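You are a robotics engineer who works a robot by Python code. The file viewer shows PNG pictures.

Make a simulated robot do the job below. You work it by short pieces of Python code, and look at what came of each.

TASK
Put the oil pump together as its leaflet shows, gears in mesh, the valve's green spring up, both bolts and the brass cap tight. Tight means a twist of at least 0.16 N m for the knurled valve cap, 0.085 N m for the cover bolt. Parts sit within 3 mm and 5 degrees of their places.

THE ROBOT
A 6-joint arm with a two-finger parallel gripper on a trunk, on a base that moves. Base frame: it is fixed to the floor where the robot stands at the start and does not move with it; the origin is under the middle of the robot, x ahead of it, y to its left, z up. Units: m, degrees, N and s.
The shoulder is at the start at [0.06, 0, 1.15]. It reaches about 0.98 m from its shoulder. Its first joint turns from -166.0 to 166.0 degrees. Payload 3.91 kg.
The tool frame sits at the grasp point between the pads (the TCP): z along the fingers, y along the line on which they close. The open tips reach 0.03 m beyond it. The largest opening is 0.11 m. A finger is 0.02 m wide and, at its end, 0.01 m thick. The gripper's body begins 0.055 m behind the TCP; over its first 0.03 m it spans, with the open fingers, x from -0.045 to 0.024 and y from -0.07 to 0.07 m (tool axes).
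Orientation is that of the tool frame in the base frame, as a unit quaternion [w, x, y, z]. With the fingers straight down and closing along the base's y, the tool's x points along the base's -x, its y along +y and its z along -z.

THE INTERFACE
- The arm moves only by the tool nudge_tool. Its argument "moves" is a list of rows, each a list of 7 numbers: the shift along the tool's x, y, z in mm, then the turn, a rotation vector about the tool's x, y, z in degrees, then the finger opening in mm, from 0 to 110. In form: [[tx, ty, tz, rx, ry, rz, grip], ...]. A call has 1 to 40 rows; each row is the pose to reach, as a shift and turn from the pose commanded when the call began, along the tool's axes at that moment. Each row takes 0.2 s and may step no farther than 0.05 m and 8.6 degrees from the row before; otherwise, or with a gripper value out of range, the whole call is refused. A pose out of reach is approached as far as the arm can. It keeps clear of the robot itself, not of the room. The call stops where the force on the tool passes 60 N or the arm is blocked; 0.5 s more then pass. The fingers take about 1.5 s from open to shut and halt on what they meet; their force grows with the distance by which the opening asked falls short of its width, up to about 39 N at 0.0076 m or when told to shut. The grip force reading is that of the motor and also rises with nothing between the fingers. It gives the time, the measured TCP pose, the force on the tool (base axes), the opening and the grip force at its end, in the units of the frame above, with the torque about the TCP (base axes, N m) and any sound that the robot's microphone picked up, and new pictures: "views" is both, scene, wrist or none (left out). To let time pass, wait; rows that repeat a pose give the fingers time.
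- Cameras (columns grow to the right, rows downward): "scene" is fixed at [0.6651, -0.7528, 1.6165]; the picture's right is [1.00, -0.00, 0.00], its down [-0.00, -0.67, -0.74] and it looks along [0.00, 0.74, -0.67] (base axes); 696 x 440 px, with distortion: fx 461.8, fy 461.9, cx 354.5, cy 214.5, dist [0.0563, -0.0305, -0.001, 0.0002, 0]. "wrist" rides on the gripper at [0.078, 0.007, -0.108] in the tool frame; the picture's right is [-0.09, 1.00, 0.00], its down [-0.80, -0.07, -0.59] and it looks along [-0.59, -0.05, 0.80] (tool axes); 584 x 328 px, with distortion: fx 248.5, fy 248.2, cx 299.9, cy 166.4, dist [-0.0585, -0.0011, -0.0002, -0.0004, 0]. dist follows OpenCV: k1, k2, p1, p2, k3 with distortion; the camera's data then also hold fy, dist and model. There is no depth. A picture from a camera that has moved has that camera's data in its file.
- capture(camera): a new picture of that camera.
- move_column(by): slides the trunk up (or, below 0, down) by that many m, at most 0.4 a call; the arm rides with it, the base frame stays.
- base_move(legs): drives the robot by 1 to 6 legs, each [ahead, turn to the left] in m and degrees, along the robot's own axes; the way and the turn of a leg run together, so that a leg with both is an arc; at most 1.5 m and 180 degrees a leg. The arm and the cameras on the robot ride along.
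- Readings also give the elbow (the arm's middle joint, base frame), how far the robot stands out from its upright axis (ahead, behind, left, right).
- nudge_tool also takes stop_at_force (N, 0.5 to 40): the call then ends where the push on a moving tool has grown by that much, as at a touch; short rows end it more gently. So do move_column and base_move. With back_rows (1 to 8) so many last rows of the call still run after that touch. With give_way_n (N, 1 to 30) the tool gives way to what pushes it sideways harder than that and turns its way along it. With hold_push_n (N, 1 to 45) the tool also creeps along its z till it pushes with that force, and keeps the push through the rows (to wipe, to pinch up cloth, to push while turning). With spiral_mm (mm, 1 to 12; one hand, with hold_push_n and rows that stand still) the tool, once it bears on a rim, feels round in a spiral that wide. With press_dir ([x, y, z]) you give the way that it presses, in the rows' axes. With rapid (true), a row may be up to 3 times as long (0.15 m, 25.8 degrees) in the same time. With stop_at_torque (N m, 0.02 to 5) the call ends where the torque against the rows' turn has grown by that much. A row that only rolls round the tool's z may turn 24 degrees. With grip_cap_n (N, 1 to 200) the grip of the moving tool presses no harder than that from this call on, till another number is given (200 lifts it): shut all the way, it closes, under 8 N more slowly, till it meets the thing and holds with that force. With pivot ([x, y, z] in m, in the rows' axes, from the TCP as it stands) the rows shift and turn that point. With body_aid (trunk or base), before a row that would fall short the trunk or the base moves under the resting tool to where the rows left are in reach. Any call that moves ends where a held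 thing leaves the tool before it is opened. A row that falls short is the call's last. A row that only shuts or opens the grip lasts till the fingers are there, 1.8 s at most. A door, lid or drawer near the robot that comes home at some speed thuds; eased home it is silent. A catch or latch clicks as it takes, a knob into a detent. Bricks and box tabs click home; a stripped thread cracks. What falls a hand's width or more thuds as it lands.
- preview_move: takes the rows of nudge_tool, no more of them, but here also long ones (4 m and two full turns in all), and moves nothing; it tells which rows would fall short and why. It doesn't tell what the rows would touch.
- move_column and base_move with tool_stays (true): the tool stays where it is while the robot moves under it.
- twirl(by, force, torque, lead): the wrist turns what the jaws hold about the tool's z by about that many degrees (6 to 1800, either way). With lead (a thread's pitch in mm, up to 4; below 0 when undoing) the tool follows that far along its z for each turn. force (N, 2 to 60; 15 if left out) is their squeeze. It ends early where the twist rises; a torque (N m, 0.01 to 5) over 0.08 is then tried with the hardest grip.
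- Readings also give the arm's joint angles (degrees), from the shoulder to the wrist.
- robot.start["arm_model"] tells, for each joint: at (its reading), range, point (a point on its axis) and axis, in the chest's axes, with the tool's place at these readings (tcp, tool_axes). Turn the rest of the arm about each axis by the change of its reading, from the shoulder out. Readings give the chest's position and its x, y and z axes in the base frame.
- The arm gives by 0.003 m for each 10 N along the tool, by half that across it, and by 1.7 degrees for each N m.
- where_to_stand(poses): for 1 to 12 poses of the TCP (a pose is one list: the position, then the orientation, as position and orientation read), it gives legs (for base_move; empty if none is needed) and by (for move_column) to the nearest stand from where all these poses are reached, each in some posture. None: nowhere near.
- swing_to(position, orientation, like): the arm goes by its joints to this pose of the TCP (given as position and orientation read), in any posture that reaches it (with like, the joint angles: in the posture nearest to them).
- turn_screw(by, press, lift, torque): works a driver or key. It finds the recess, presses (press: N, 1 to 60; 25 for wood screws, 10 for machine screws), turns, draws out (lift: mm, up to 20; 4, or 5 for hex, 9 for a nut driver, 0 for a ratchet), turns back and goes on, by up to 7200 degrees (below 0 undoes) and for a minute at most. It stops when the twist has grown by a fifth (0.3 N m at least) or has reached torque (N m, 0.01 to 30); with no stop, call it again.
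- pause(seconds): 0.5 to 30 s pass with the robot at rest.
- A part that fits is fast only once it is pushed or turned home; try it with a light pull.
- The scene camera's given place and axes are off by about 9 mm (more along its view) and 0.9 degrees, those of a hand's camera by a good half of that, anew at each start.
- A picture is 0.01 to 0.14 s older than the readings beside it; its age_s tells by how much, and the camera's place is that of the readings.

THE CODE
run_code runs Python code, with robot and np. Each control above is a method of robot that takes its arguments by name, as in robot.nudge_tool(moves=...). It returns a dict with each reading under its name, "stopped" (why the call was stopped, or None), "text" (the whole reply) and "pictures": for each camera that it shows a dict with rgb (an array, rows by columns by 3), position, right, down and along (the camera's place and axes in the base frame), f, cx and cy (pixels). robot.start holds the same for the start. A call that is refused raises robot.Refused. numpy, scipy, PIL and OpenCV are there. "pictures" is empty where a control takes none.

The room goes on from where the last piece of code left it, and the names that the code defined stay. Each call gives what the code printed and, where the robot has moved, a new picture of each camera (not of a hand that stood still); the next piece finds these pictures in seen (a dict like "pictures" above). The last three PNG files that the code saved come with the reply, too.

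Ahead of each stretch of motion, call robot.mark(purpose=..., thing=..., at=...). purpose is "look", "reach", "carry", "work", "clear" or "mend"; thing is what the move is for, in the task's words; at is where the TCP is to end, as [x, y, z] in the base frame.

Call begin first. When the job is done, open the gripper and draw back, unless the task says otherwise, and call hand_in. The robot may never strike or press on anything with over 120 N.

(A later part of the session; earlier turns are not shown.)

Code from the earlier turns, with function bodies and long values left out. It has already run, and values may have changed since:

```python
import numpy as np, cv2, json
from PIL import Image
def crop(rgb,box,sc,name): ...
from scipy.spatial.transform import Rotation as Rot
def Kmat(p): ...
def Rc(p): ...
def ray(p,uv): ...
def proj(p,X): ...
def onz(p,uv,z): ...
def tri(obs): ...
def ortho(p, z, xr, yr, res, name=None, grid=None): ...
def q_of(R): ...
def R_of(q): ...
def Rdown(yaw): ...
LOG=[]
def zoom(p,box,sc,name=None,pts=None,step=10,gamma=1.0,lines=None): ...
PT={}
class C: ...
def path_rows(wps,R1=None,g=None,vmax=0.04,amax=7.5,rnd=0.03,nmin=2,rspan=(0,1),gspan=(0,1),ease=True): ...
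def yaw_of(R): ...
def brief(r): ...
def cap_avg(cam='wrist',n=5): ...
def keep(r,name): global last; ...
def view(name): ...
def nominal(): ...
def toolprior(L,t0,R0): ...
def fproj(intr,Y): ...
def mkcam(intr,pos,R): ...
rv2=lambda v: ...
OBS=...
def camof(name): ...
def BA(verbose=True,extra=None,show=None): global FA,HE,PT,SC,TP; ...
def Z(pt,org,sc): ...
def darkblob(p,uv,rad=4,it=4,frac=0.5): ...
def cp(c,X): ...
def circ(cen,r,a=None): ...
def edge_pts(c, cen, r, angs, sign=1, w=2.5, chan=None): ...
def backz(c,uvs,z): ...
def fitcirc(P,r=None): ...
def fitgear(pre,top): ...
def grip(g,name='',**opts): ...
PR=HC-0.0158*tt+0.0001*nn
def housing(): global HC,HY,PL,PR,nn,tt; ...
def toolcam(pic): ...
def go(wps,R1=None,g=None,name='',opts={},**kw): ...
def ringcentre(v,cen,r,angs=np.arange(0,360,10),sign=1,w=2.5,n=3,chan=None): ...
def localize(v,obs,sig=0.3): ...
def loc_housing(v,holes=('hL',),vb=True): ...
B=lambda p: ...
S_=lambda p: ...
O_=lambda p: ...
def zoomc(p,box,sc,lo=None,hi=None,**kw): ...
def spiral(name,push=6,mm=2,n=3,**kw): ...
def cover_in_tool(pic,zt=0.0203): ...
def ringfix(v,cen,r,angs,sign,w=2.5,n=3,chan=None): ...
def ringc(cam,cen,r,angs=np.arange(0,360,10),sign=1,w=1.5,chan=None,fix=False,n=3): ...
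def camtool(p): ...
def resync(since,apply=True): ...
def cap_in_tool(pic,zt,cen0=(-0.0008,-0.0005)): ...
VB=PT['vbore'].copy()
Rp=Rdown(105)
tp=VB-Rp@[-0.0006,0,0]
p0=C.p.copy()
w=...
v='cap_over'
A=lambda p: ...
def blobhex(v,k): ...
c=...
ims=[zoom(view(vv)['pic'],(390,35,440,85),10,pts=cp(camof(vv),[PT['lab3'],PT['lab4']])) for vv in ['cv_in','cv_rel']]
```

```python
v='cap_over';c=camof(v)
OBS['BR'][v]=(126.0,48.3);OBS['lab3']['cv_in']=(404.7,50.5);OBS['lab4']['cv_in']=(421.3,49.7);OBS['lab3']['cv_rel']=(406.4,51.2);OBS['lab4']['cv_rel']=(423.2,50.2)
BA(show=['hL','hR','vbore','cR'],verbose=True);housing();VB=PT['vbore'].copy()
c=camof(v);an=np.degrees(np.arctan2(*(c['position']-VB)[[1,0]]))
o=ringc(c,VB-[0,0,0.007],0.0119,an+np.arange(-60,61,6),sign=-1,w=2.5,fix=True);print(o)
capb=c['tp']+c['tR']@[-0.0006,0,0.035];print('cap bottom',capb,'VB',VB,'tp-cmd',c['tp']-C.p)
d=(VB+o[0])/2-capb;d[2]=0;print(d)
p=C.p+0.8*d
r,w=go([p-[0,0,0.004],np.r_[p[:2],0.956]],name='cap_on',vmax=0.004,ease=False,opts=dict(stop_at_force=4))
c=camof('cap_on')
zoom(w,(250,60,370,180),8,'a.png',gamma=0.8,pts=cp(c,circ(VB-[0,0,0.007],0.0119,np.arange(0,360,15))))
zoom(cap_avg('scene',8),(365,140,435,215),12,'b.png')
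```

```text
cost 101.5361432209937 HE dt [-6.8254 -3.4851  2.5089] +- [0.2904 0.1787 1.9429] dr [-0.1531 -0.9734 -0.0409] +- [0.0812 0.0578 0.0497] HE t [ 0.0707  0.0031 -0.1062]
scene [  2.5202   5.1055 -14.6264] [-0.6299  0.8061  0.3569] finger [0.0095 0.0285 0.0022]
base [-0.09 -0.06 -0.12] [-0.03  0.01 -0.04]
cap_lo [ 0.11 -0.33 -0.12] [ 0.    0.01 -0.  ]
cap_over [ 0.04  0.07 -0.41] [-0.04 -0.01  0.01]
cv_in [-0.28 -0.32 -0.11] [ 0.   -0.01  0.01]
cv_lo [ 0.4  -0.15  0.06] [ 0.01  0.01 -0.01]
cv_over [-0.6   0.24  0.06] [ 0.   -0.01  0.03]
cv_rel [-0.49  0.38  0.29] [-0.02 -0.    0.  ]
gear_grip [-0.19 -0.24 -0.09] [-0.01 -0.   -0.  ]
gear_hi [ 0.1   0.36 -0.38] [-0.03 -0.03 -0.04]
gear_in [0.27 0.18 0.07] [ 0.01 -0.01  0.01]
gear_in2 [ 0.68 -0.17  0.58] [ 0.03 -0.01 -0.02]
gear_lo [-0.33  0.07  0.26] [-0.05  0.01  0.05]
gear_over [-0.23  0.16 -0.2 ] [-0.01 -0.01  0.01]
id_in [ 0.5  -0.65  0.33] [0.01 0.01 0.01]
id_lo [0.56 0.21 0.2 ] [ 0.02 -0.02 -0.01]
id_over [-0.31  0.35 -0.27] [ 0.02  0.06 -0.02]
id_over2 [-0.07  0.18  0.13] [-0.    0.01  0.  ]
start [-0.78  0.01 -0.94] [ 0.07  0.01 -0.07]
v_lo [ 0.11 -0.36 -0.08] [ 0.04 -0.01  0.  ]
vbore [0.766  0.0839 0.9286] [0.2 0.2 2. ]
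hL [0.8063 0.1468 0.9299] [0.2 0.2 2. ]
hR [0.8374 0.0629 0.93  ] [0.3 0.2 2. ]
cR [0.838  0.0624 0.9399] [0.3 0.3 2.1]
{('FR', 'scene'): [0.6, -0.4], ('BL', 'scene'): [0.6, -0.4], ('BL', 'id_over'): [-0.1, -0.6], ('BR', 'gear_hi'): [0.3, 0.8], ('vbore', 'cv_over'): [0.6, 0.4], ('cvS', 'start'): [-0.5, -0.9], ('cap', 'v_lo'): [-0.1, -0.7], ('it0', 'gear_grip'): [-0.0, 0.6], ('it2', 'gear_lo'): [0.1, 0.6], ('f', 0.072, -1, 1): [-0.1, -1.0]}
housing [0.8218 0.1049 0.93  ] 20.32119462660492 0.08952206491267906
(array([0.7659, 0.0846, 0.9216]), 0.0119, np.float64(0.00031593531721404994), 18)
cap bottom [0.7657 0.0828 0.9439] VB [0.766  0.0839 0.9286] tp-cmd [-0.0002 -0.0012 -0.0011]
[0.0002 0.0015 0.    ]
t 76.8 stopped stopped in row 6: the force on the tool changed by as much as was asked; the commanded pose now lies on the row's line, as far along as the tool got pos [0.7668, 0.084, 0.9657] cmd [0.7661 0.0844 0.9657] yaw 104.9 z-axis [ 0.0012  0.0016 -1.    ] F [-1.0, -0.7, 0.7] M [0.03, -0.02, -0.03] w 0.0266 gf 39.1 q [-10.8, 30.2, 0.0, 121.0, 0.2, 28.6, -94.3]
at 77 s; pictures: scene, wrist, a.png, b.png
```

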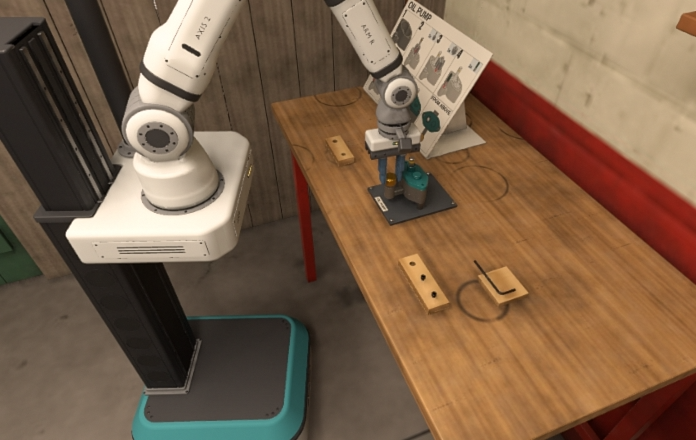

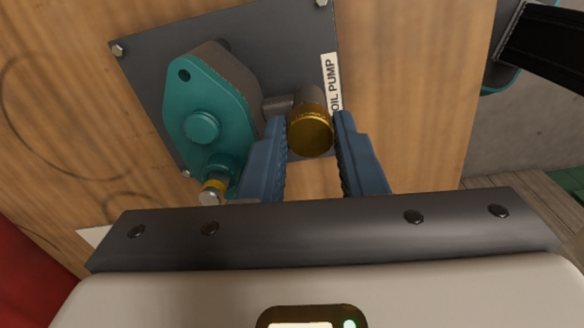

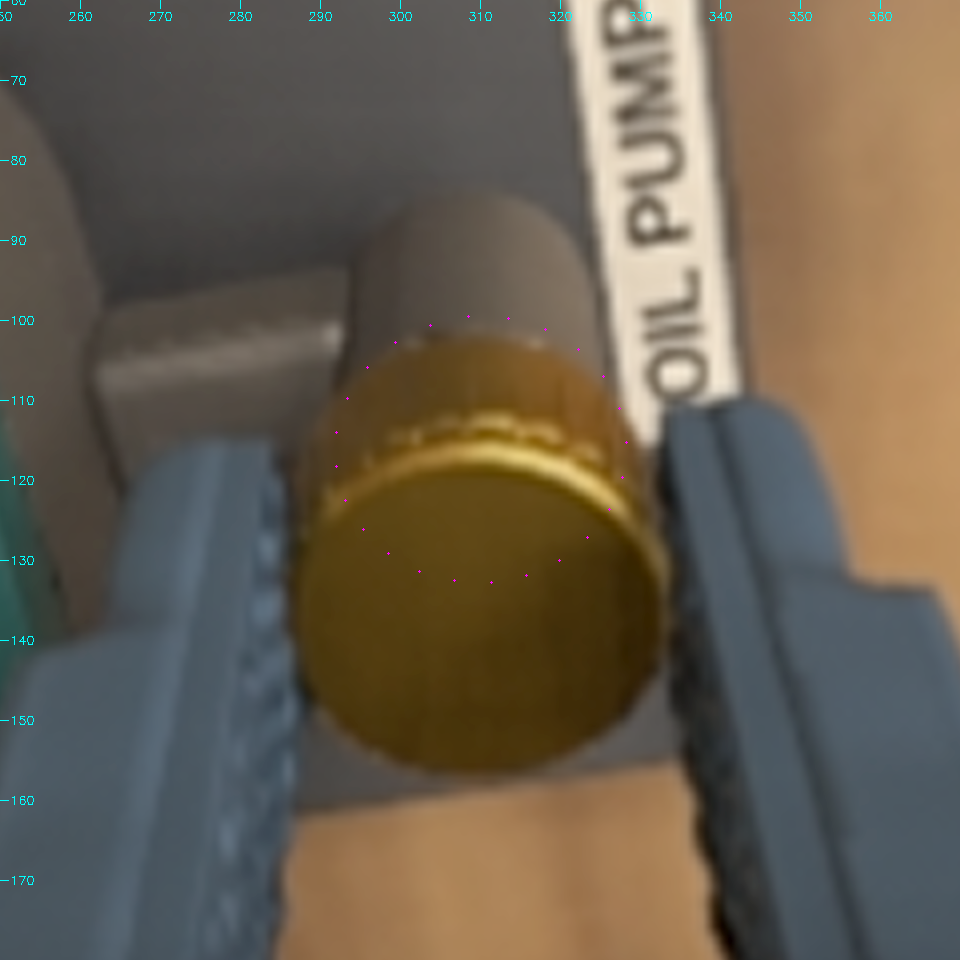

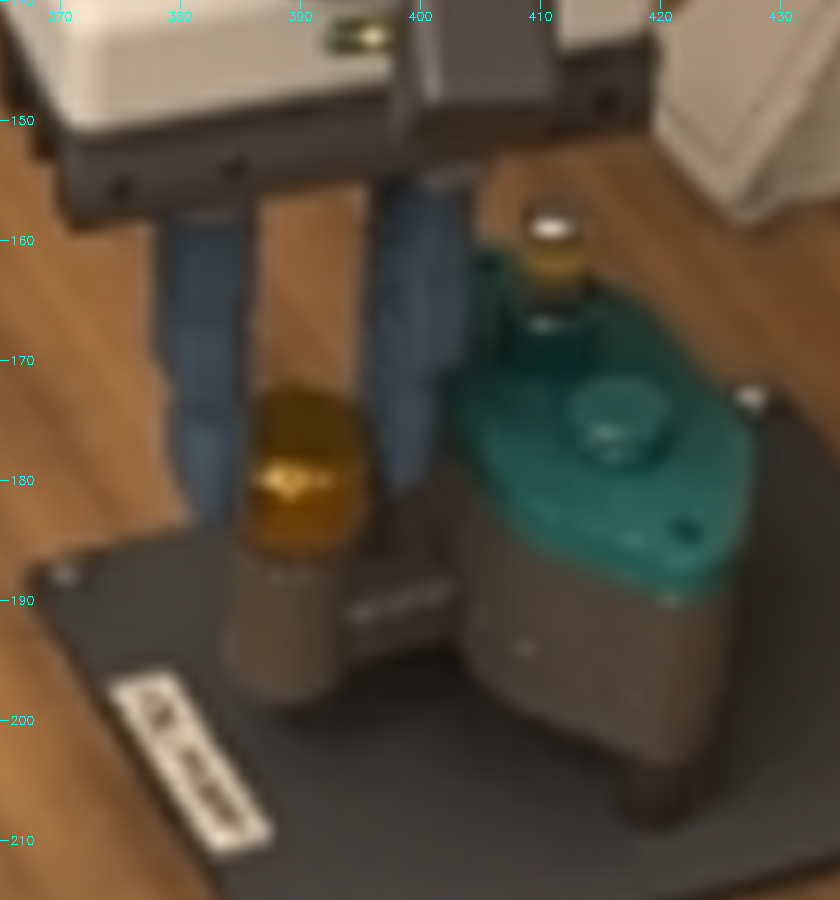

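```python
def sync(r):
    C.p=np.array(r['position']);C.R=R_of(r['orientation'])
def log(r,name):
    w=keep(r,name);LOG[-1]['cmd']=C.p.copy();LOG[-1]['cmdR']=C.R.copy();return w
robot.mark(purpose='work',thing='brass cap',at=[float(VB[0]),float(VB[1]),0.959])
angs=[0,4,12,24,40,58,76,94,112,130,148,166,184,202,218,232,240]
r=robot.nudge_tool(moves=[[0,0,0,0,0,a,0] for a in angs],hold_push_n=4,stop_at_torque=0.12,grip_cap_n=18,pivot=[-0.0006,0,0])
print(r['text']);sync(r);brief(r);w=log(r,'cap_t1');c=camof('cap_t1')
zoom(w,(240,50,380,180),7,'a.png',gamma=0.8,pts=cp(c,circ(VB-[0,0,0.007],0.0119,np.arange(0,360,15))))
zoom(cap_avg('scene',8),(365,140,435,215),12,'b.png')
```

```text
time: 80.6
position: [0.7653, 0.0851, 0.9646]
orientation: [-0.002, 0.923, 0.385, -0.002]
force: [0.0, -3.6, 3.4]
moment: [0.0, 0.01, 0.04]
gripper_width: 0.0272
grip_force: 20.1
joint angles: [-11.0, 30.5, 0.0, 120.7, 0.0, 28.9, 145.7]
elbow: [0.5571, 0.0449, 1.4748]
joints allow a turn about the tool's z of: [20.0, -320.0]
trunk travel left (down, up): [-0.575, 0.035]
robot x, y, heading: [0.2655, 0.0008, 0.1]
stands out: [0.584, 0.26, 0.263, 0.263]
chest position: [0.2675, -0.0008, 1.1496]
chest axes: [[1.0, 0.0003, 0.0001], [-0.0003, 1.0, 0.0004], [-0.0001, -0.0004, 1.0]]
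t 80.6 stopped None pos [0.7653, 0.0851, 0.9646] cmd [0.7653 0.0851 0.9646] yaw -134.7 z-axis [-0.0052  0.0022 -1.    ] F [0.0, -3.6, 3.4] M [0.0, 0.01, 0.04] w 0.0272 gf 20.1 q [-11.0, 30.5, 0.0, 120.7, 0.0, 28.9, 145.7]
at 81 s; pictures: scene, wrist, a.png, b.png
```

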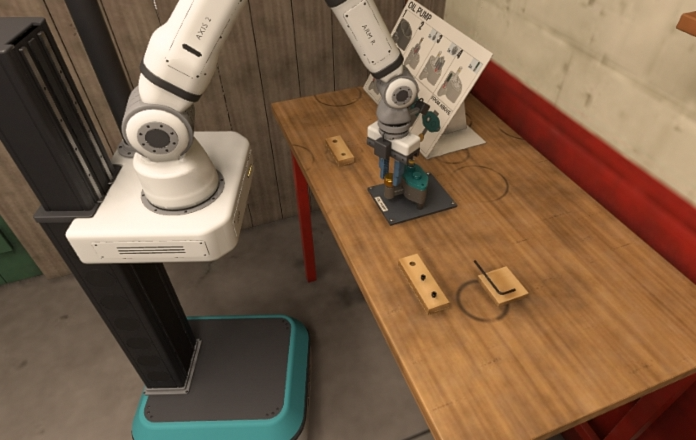

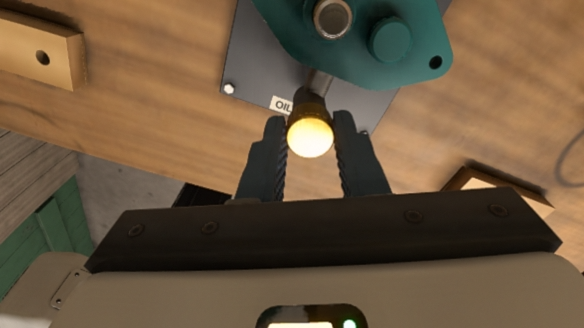

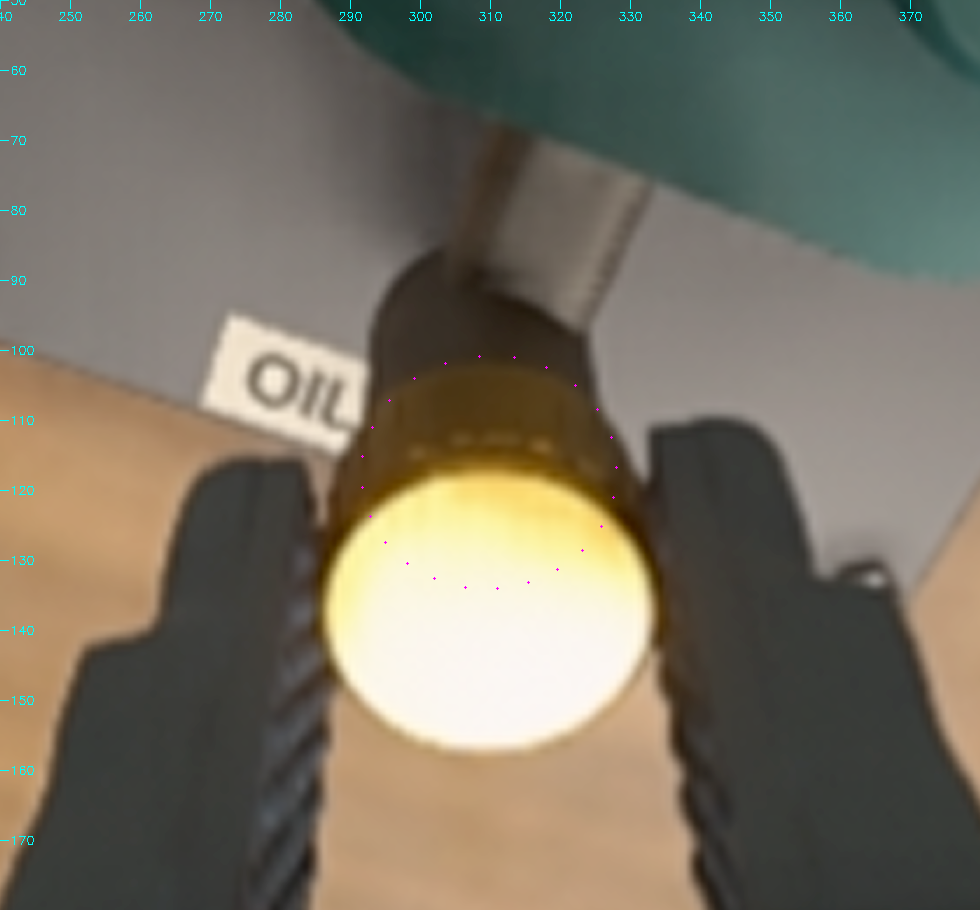

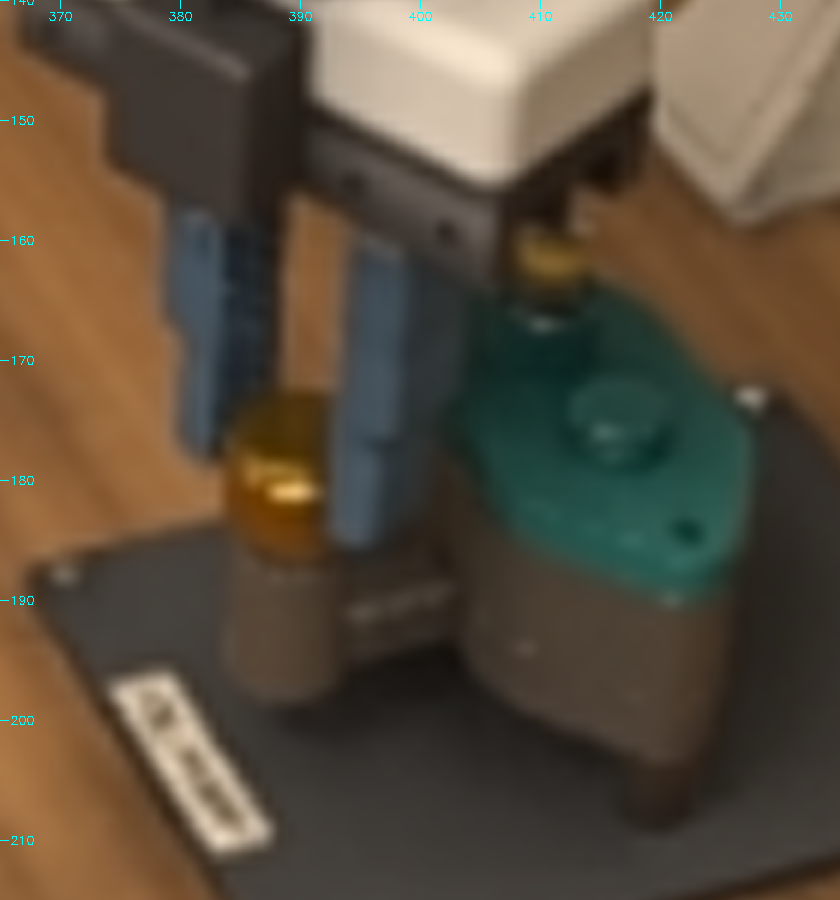

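```python
def qrow(R1):  # small tilt correction + roll, as rotvec in tool axes
    return Rot.from_matrix(C.R.T@R1).as_rotvec(degrees=True)
C.p=np.array([0.7664,0.0854,0.9636]);C.R=Rdown(105-240)
sh=1000*C.R.T@(np.r_[VB[:2],0.9645]-C.p)
angs=[-6,-20,-42,-65,-88,-111,-134,-157,-180,-203,-222,-234,-240]
rows=[[0,0,0,0,0,0,35]]+[list(sh*min(1,(i+1)/3))+[0,0,a,35] for i,a in enumerate(angs)]
try:
    r=robot.nudge_tool(moves=rows,grip_cap_n=200)
except robot.Refused as e:
    print('refused',e)
    rows=[[0,0,0,0,0,0,35],list(sh)+[0,0,-6,35]]+[list(sh)+[0,0,a,35] for a in angs[1:]]
    r=robot.nudge_tool(moves=rows,grip_cap_n=200)
C.p=np.r_[VB[:2],0.9645];C.R=Rdown(105);C.g=35;brief(r);w=log(r,'cap_b1')
print(cap_in_tool(w,0.0172))
zoom(w,(250,60,370,180),8,'a.png',gamma=0.8)
zoom(cap_avg('scene',8),(365,140,435,215),12,'b.png')
```

```text
t 84.5 stopped None pos [0.765, 0.0848, 0.9646] cmd [0.766  0.0839 0.9645] yaw 105.3 z-axis [ 0.0016 -0.0012 -1.    ] F [0.4, -0.7, 0.4] M [-0.01, 0.04, 0.0] w 0.0348 gf 0.0 q [-11.0, 30.4, 0.0, 120.9, -0.2, 28.7, -94.0] 
((array([-0.0002,  0.0007,  0.0172]), 0.0135, np.float64(0.0008388477884339665), 17), (array([-0.0002,  0.0006,  0.0352]), 0.0139, np.float64(0.0005547131602442673), 18))
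at 84 s; pictures: scene, wrist, a.png, b.png
```

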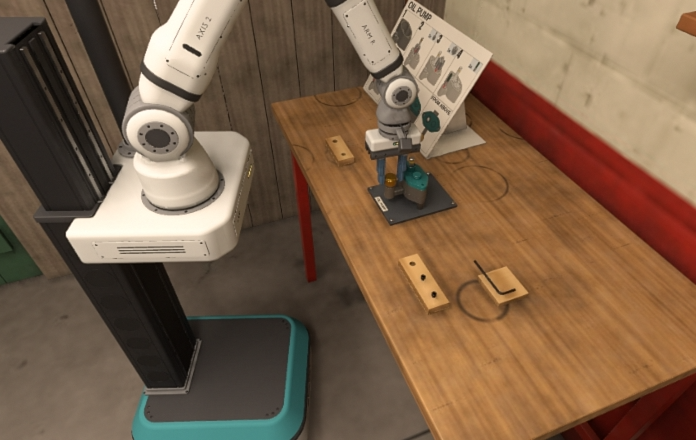

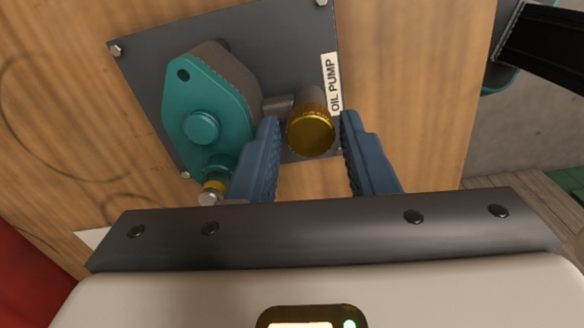

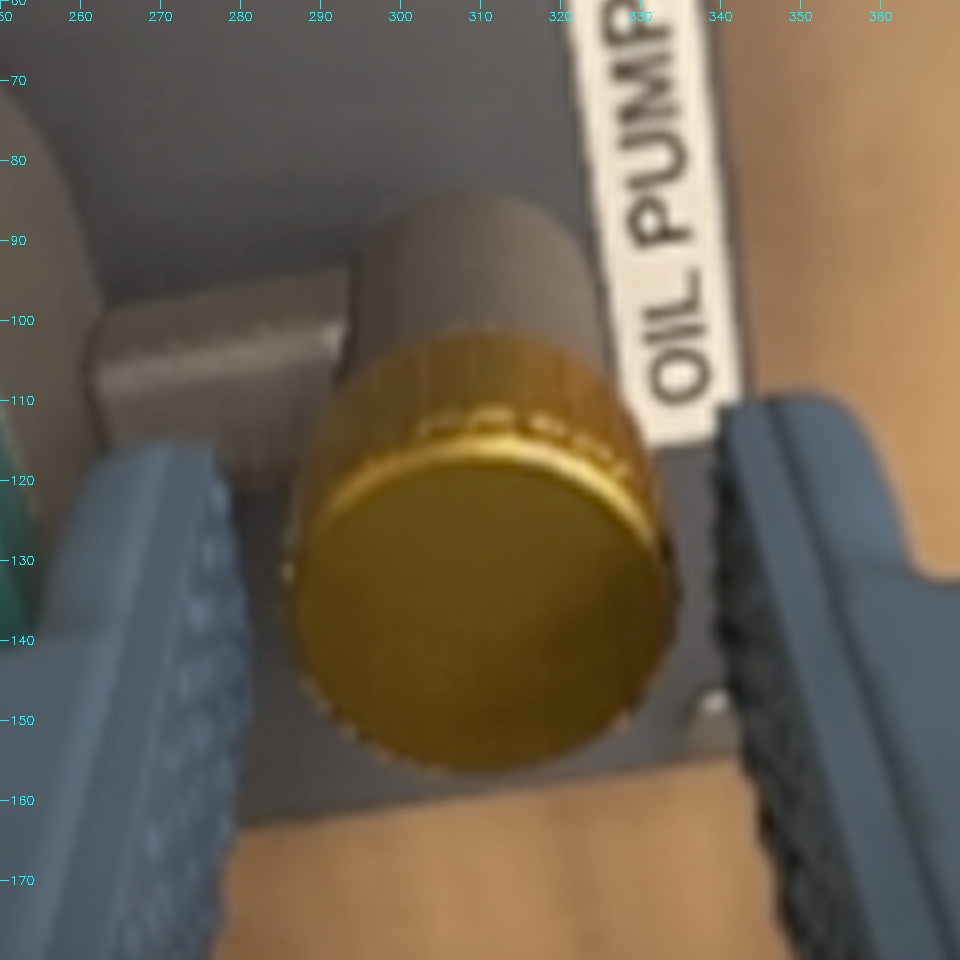

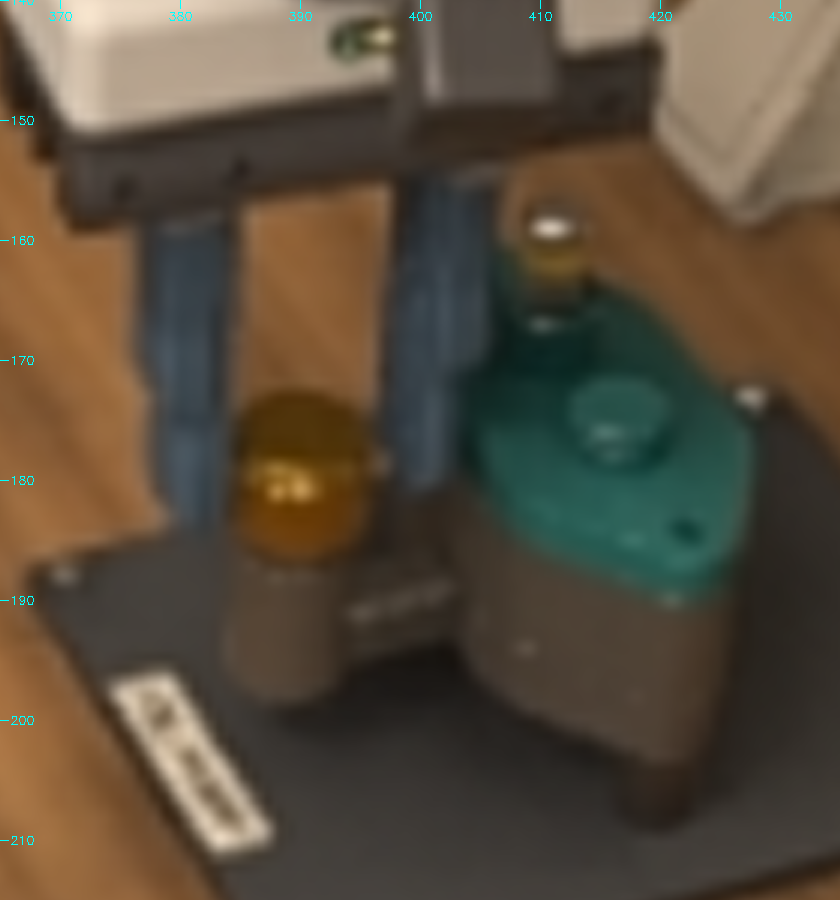

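```python
r=robot.twirl(by=360,force=15,torque=0.25,lead=1.5)
print(r['text']);sync(r);C.g=r['gripper_width']*1000;w=log(r,'cap_tw1');print(yaw_of(C.R))
zoom(w,(250,60,370,180),8,'a.png',gamma=0.8)
zoom(cap_avg('scene',8),(365,140,435,215),12,'b.png')
```

```text
time: 102.3
position: [0.7663, 0.0842, 0.963]
orientation: [-0.001, 0.61, 0.793, 0.0]
force: [0.0, 0.2, 0.6]
mean force: [-0.22, 0.13, -0.01]
moment: [0.0, 0.0, -0.01]
gripper_width: 0.0423
grip_force: 0.1
joint angles: [-10.8, 30.6, 0.0, 120.9, 0.5, 28.5, 85.5]
elbow: [0.5607, 0.0436, 1.4752]
trunk travel left (down, up): [-0.575, 0.035]
robot x, y, heading: [0.2655, 0.0008, 0.1]
stands out: [0.558, 0.26, 0.263, 0.263]
chest position: [0.2678, -0.0004, 1.1495]
chest axes: [[1.0, 0.0002, -0.0001], [-0.0002, 1.0, 0.0], [0.0001, 0.0, 1.0]]
fingers rolled: 360.0
strokes: 3
-75.13723938398483
at 102 s; pictures: scene, wrist, a.png, b.png
```

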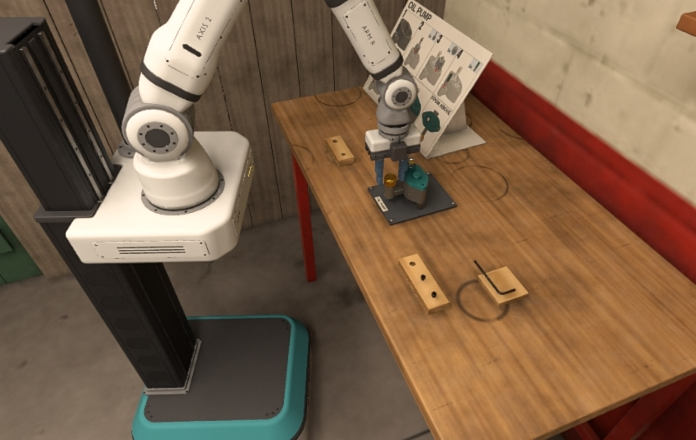

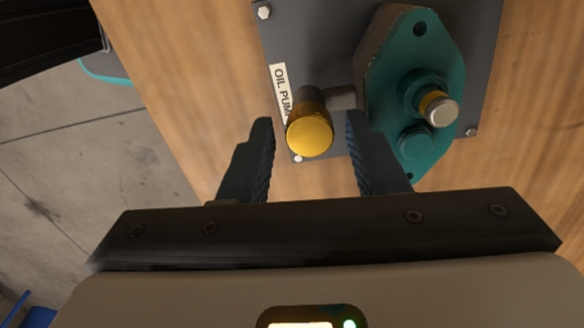

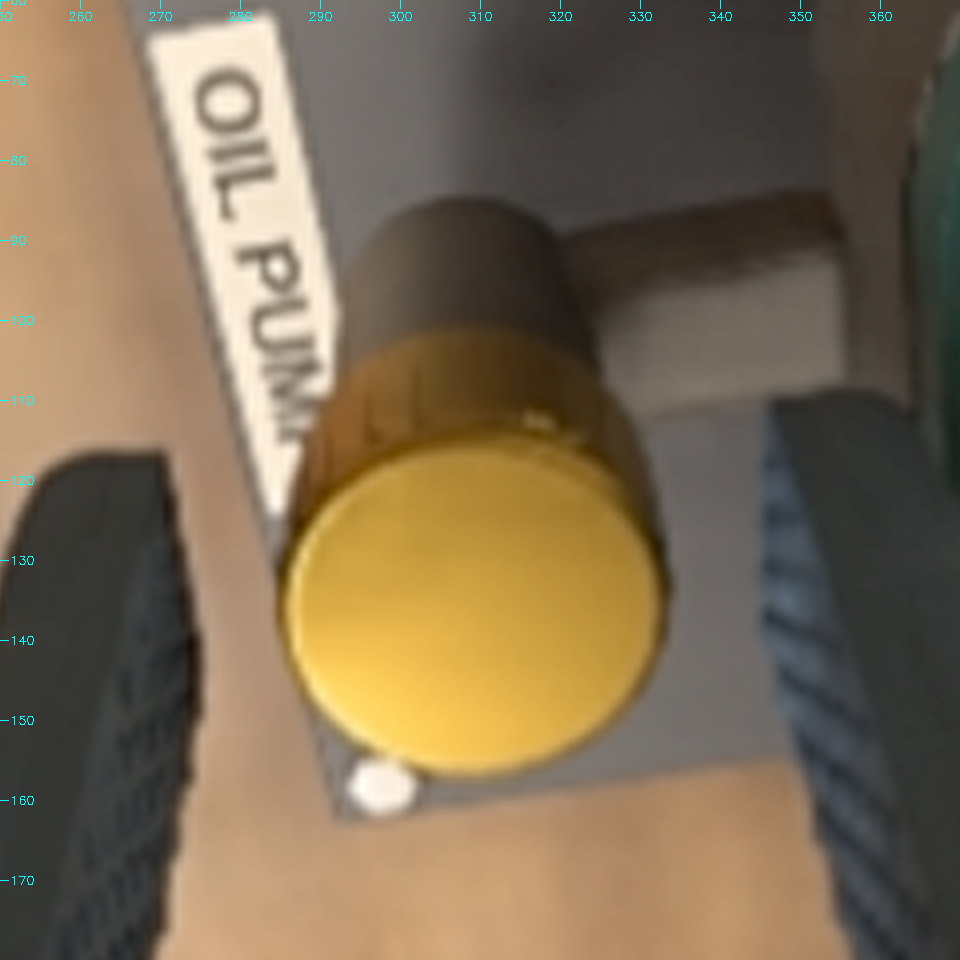

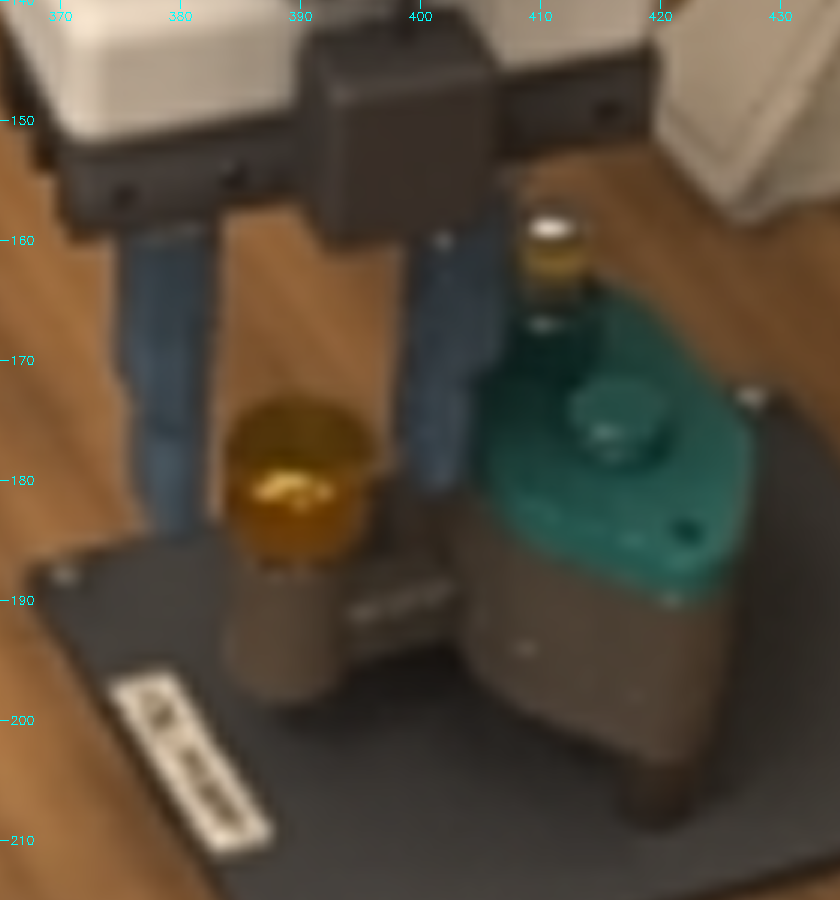

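```python
r=robot.nudge_tool(moves=[[0,0,0,0,0,0,0]],grip_cap_n=15);print(r['gripper_width'],r['force'])
r=robot.twirl(by=1440,force=15,torque=0.25,lead=1.5)
print(r['text']);sync(r);C.g=r['gripper_width']*1000;w=log(r,'cap_tw2');print(yaw_of(C.R))
zoom(w,(250,60,370,180),8,'a.png',gamma=0.8)
zoom(cap_avg('scene',8),(365,140,435,215),12,'b.png')
```

```text
0.0271 [-0.1, 0.0, 0.8]
time: 157.0
position: [0.7671, 0.0828, 0.9579]
orientation: [-0.005, 0.15, 0.989, 0.001]
force: [-0.4, -0.7, -0.6]
mean force: [0.0, -0.15, -0.17]
moment: [0.01, -0.04, 0.0]
gripper_width: 0.0423
grip_force: 0.0
joint angles: [-10.7, 31.3, 0.0, 120.6, 0.5, 28.6, 27.6]
elbow: [0.5657, 0.0448, 1.4735]
trunk travel left (down, up): [-0.575, 0.035]
robot x, y, heading: [0.2655, 0.0008, 0.1]
stands out: [0.553, 0.26, 0.263, 0.263]
chest position: [0.2678, -0.0004, 1.1495]
chest axes: [[1.0, 0.0002, -0.0001], [-0.0002, 1.0, 0.0], [0.0001, 0.0, 1.0]]
fingers rolled: 654.0
strokes: 6
stopped: the twist at the wrist rose to the torque asked for
-17.248318103501596
at 157 s; pictures: scene, wrist, a.png, b.png
```

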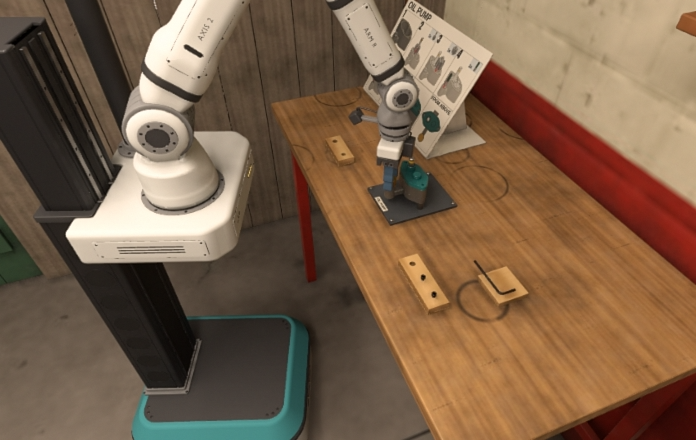

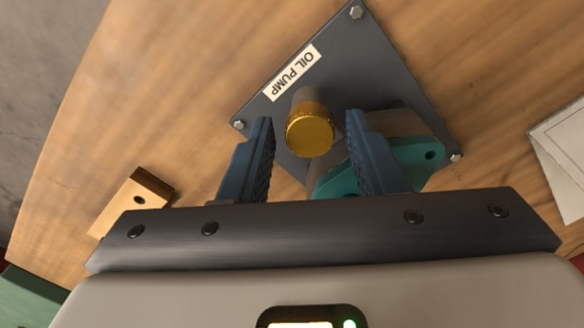

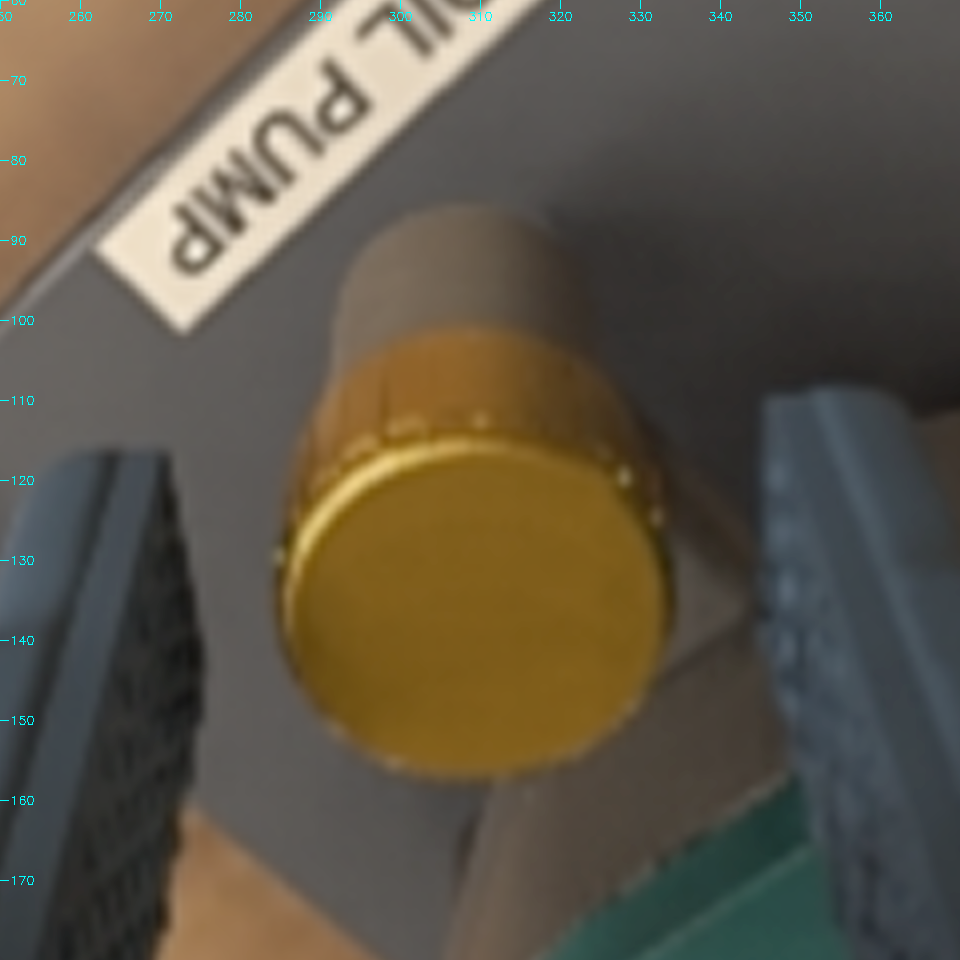

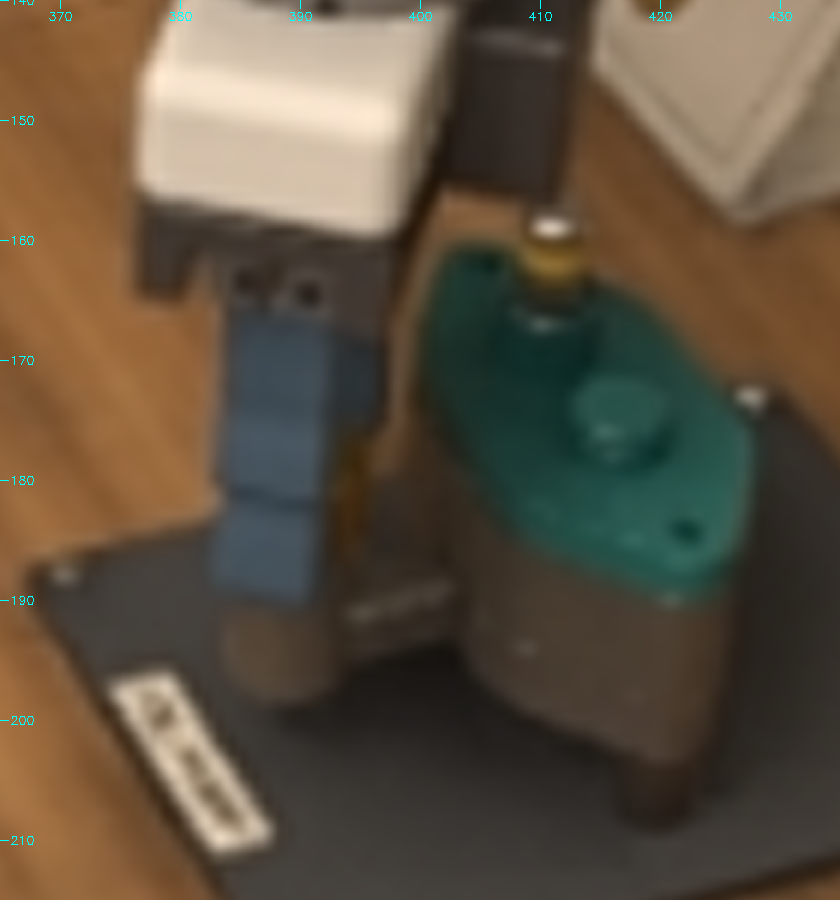

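```python
tc=toolcam(view('gear_grip')['pic'])
def onx(c,uv,x):
    d=ray(c,uv);o=c['position'];return o+d*(x-o[0])/d[0]
for uv in [(319.3,111),(330,110.3),(336,113),(339,120),(342.3,133.5),(352,134.5),(356,153),(367.5,190),(296,113.5),(283,114.5),(279,120),(276.3,139),(267.5,141),(265,160),(257,190)]:
    print(uv,np.round(onx(tc,uv,0.0102)*1000,1))
zoom(view('gear_grip')['pic'],(250,100,380,200),10,'a.png')
# blind boss and shaft on the assembled cover
c1=camof('cap_over');c2=camof('cv_rel')
print('blind boss top',tri([(c1,(208.5,119.5)),(c2,(309.5,116.5)),(SC,(416.6,174.2))]))
print('shaft top',tri([(c1,(215.2,185)),(camof('id_in'),(360,122.7)),(camof('id_over'),(350.3,89.3))]))
for zt in (0.945,0.946): print(ringc(c2,np.r_[PR[:2],zt],0.0102,110+np.arange(-100,101,10),sign=0,w=2.5))
zoom(view('v_grip')['pic'],(185,120,275,180),14,'b.png',gamma=0.6)
```

```text
(319.3, 111) [10.2  6.7 28.3]
(330, 110.3) [10.2 12.9 28.1]
(336, 113) [10.2 15.9 23.8]
(339, 120) [10.2 16.5 14.8]
(342.3, 133.5) [10.2 16.5  0.1]
(352, 134.5) [10.2 20.9 -1.6]
(356, 153) [ 10.2  20.1 -17.5]
(367.5, 190) [ 10.2  20.2 -41.1]
(296, 113.5) [10.2 -6.9 27.6]
(283, 114.5) [ 10.2 -14.5  27.7]
(279, 120) [ 10.2 -16.3  20.8]
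(276.3, 139) [ 10.2 -15.9  -0.3]
(267.5, 141) [ 10.2 -20.1  -1.6]
(265, 160) [ 10.2 -19.3 -17.8]
(257, 190) [ 10.2 -19.8 -37.3]
blind boss top (array([0.8275, 0.0893, 0.9476]), [array([-0.2555,  1.009 ]), array([1.2908, 0.0135]), array([0.2444, 0.2172])])
shaft top (array([0.8175, 0.1197, 0.9714]), [array([0.1808, 0.0006]), array([-0.0481, -0.2112]), array([0.1143, 0.3515])])
(array([0.8276, 0.0912, 0.945 ]), np.float64(0.008817477464221764), np.float64(0.00027465243225270933), 21)
(array([0.8277, 0.0907, 0.946 ]), np.float64(0.008737904921283403), np.float64(0.00027492574851238985), 21)
at 157 s; pictures: a.png, b.png
```

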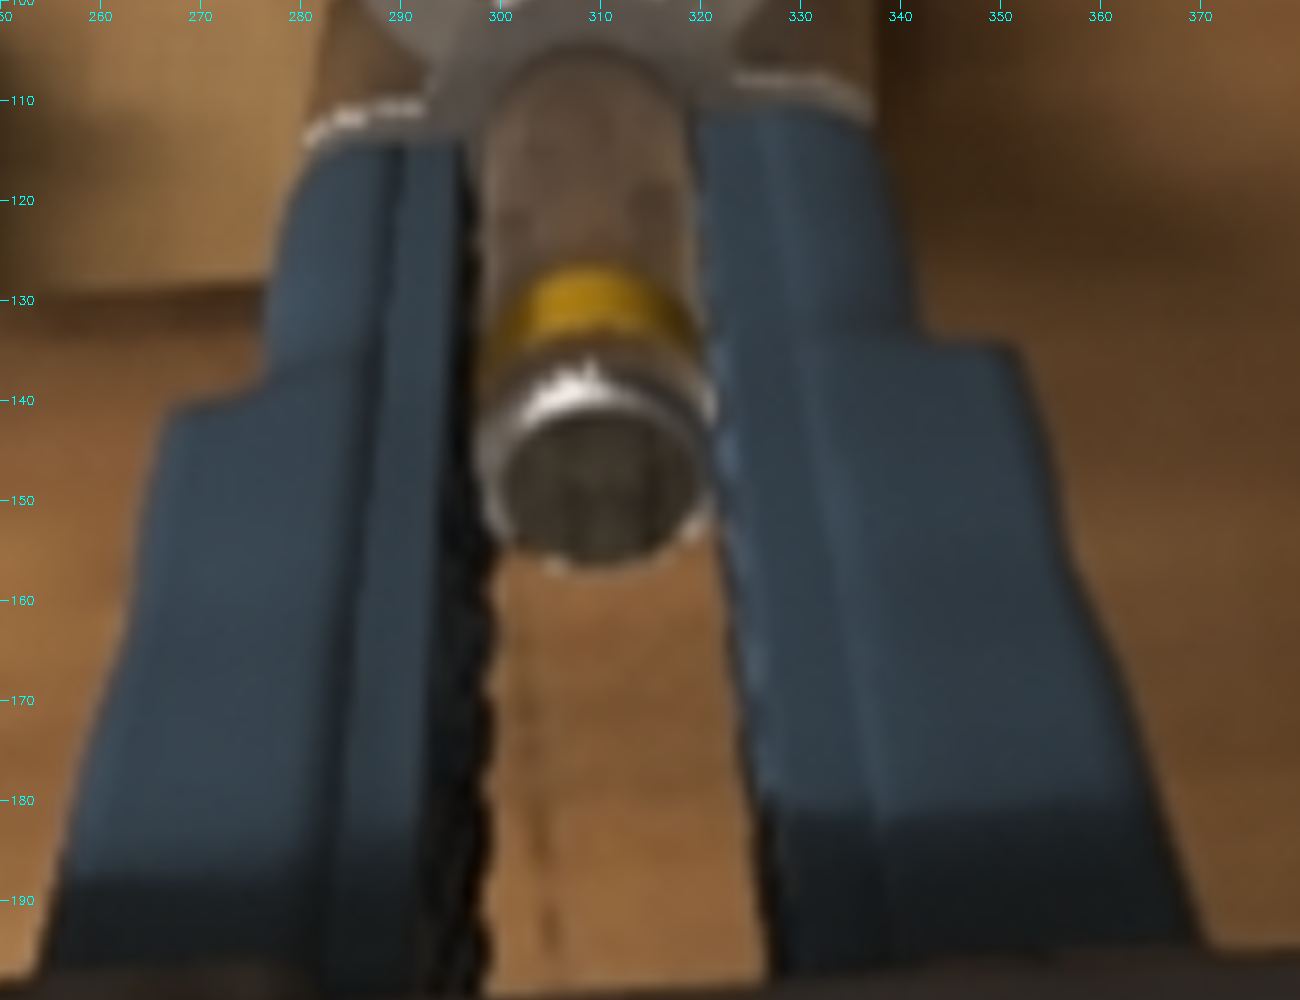

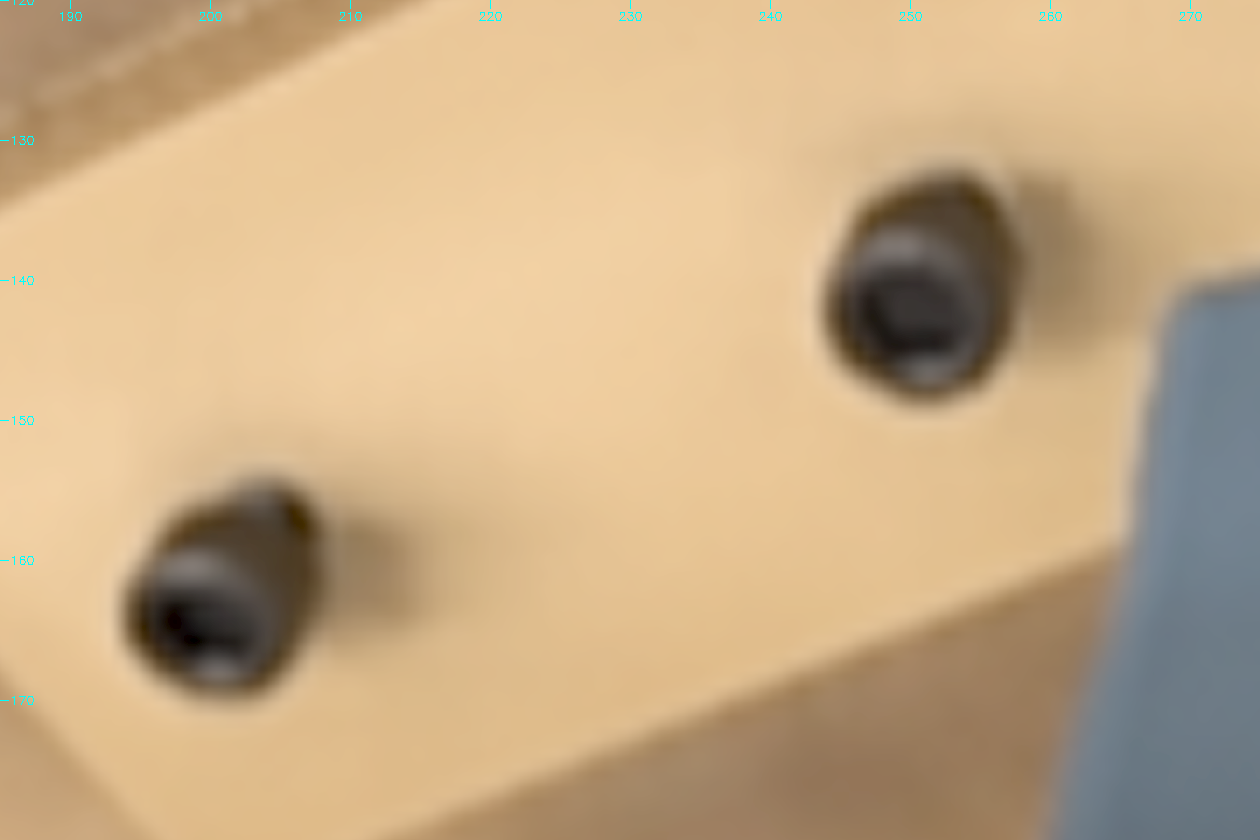

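```python
# commanded pose after twirl: on the cap's axis, upright
C.p=(C.p+camtool(view('cap_tw2')['pic'])[0])/2;C.R=Rdown(yaw_of(C.R))
view('cap_tw2')['cmd']=C.p.copy();view('cap_tw2')['cmdR']=C.R.copy()
B1=PT['b1'].copy();B2=PT['b2'].copy()
robot.mark(purpose='clear',thing='brass cap',at=[float(C.p[0]),float(C.p[1]),0.99])
robot.mark(purpose='reach',thing='cover bolt',at=[float(B1[0]),float(B1[1]),0.914])
p0=C.p.copy()
r,w=go([np.r_[p0[:2],1.0],np.r_[B1[:2],0.985],np.r_[B1[:2],0.935]],Rdown(-30),g=20,name='b1_lo',rnd=[0.022,0.035],rspan=(0.2,0.85),gspan=(0.2,0.75),opts=dict(grip_cap_n=200))
c=camof('b1_lo')
zoom(w,(230,50,400,190),8,'a.png',gamma=0.7,pts=cp(c,[PT[k] for k in ['b1','b2','k1','k2','k3','k4']]))
zoom(cap_avg('scene',8),(365,140,435,215),12,'b.png')
```

```text
t 159.8 stopped None pos [0.8137, -0.1637, 0.9339] cmd [ 0.8155 -0.1644  0.935 ] yaw -29.9 z-axis [-0.0097  0.0026 -0.9999] F [-0.5, 0.0, 0.1] M [0.02, 0.02, 0.0] w 0.0205 gf 0.1 q [18.6, 40.0, 0.0, 107.9, -0.2, 32.8, 11.5]
at 160 s; pictures: scene, wrist, a.png, b.png
```

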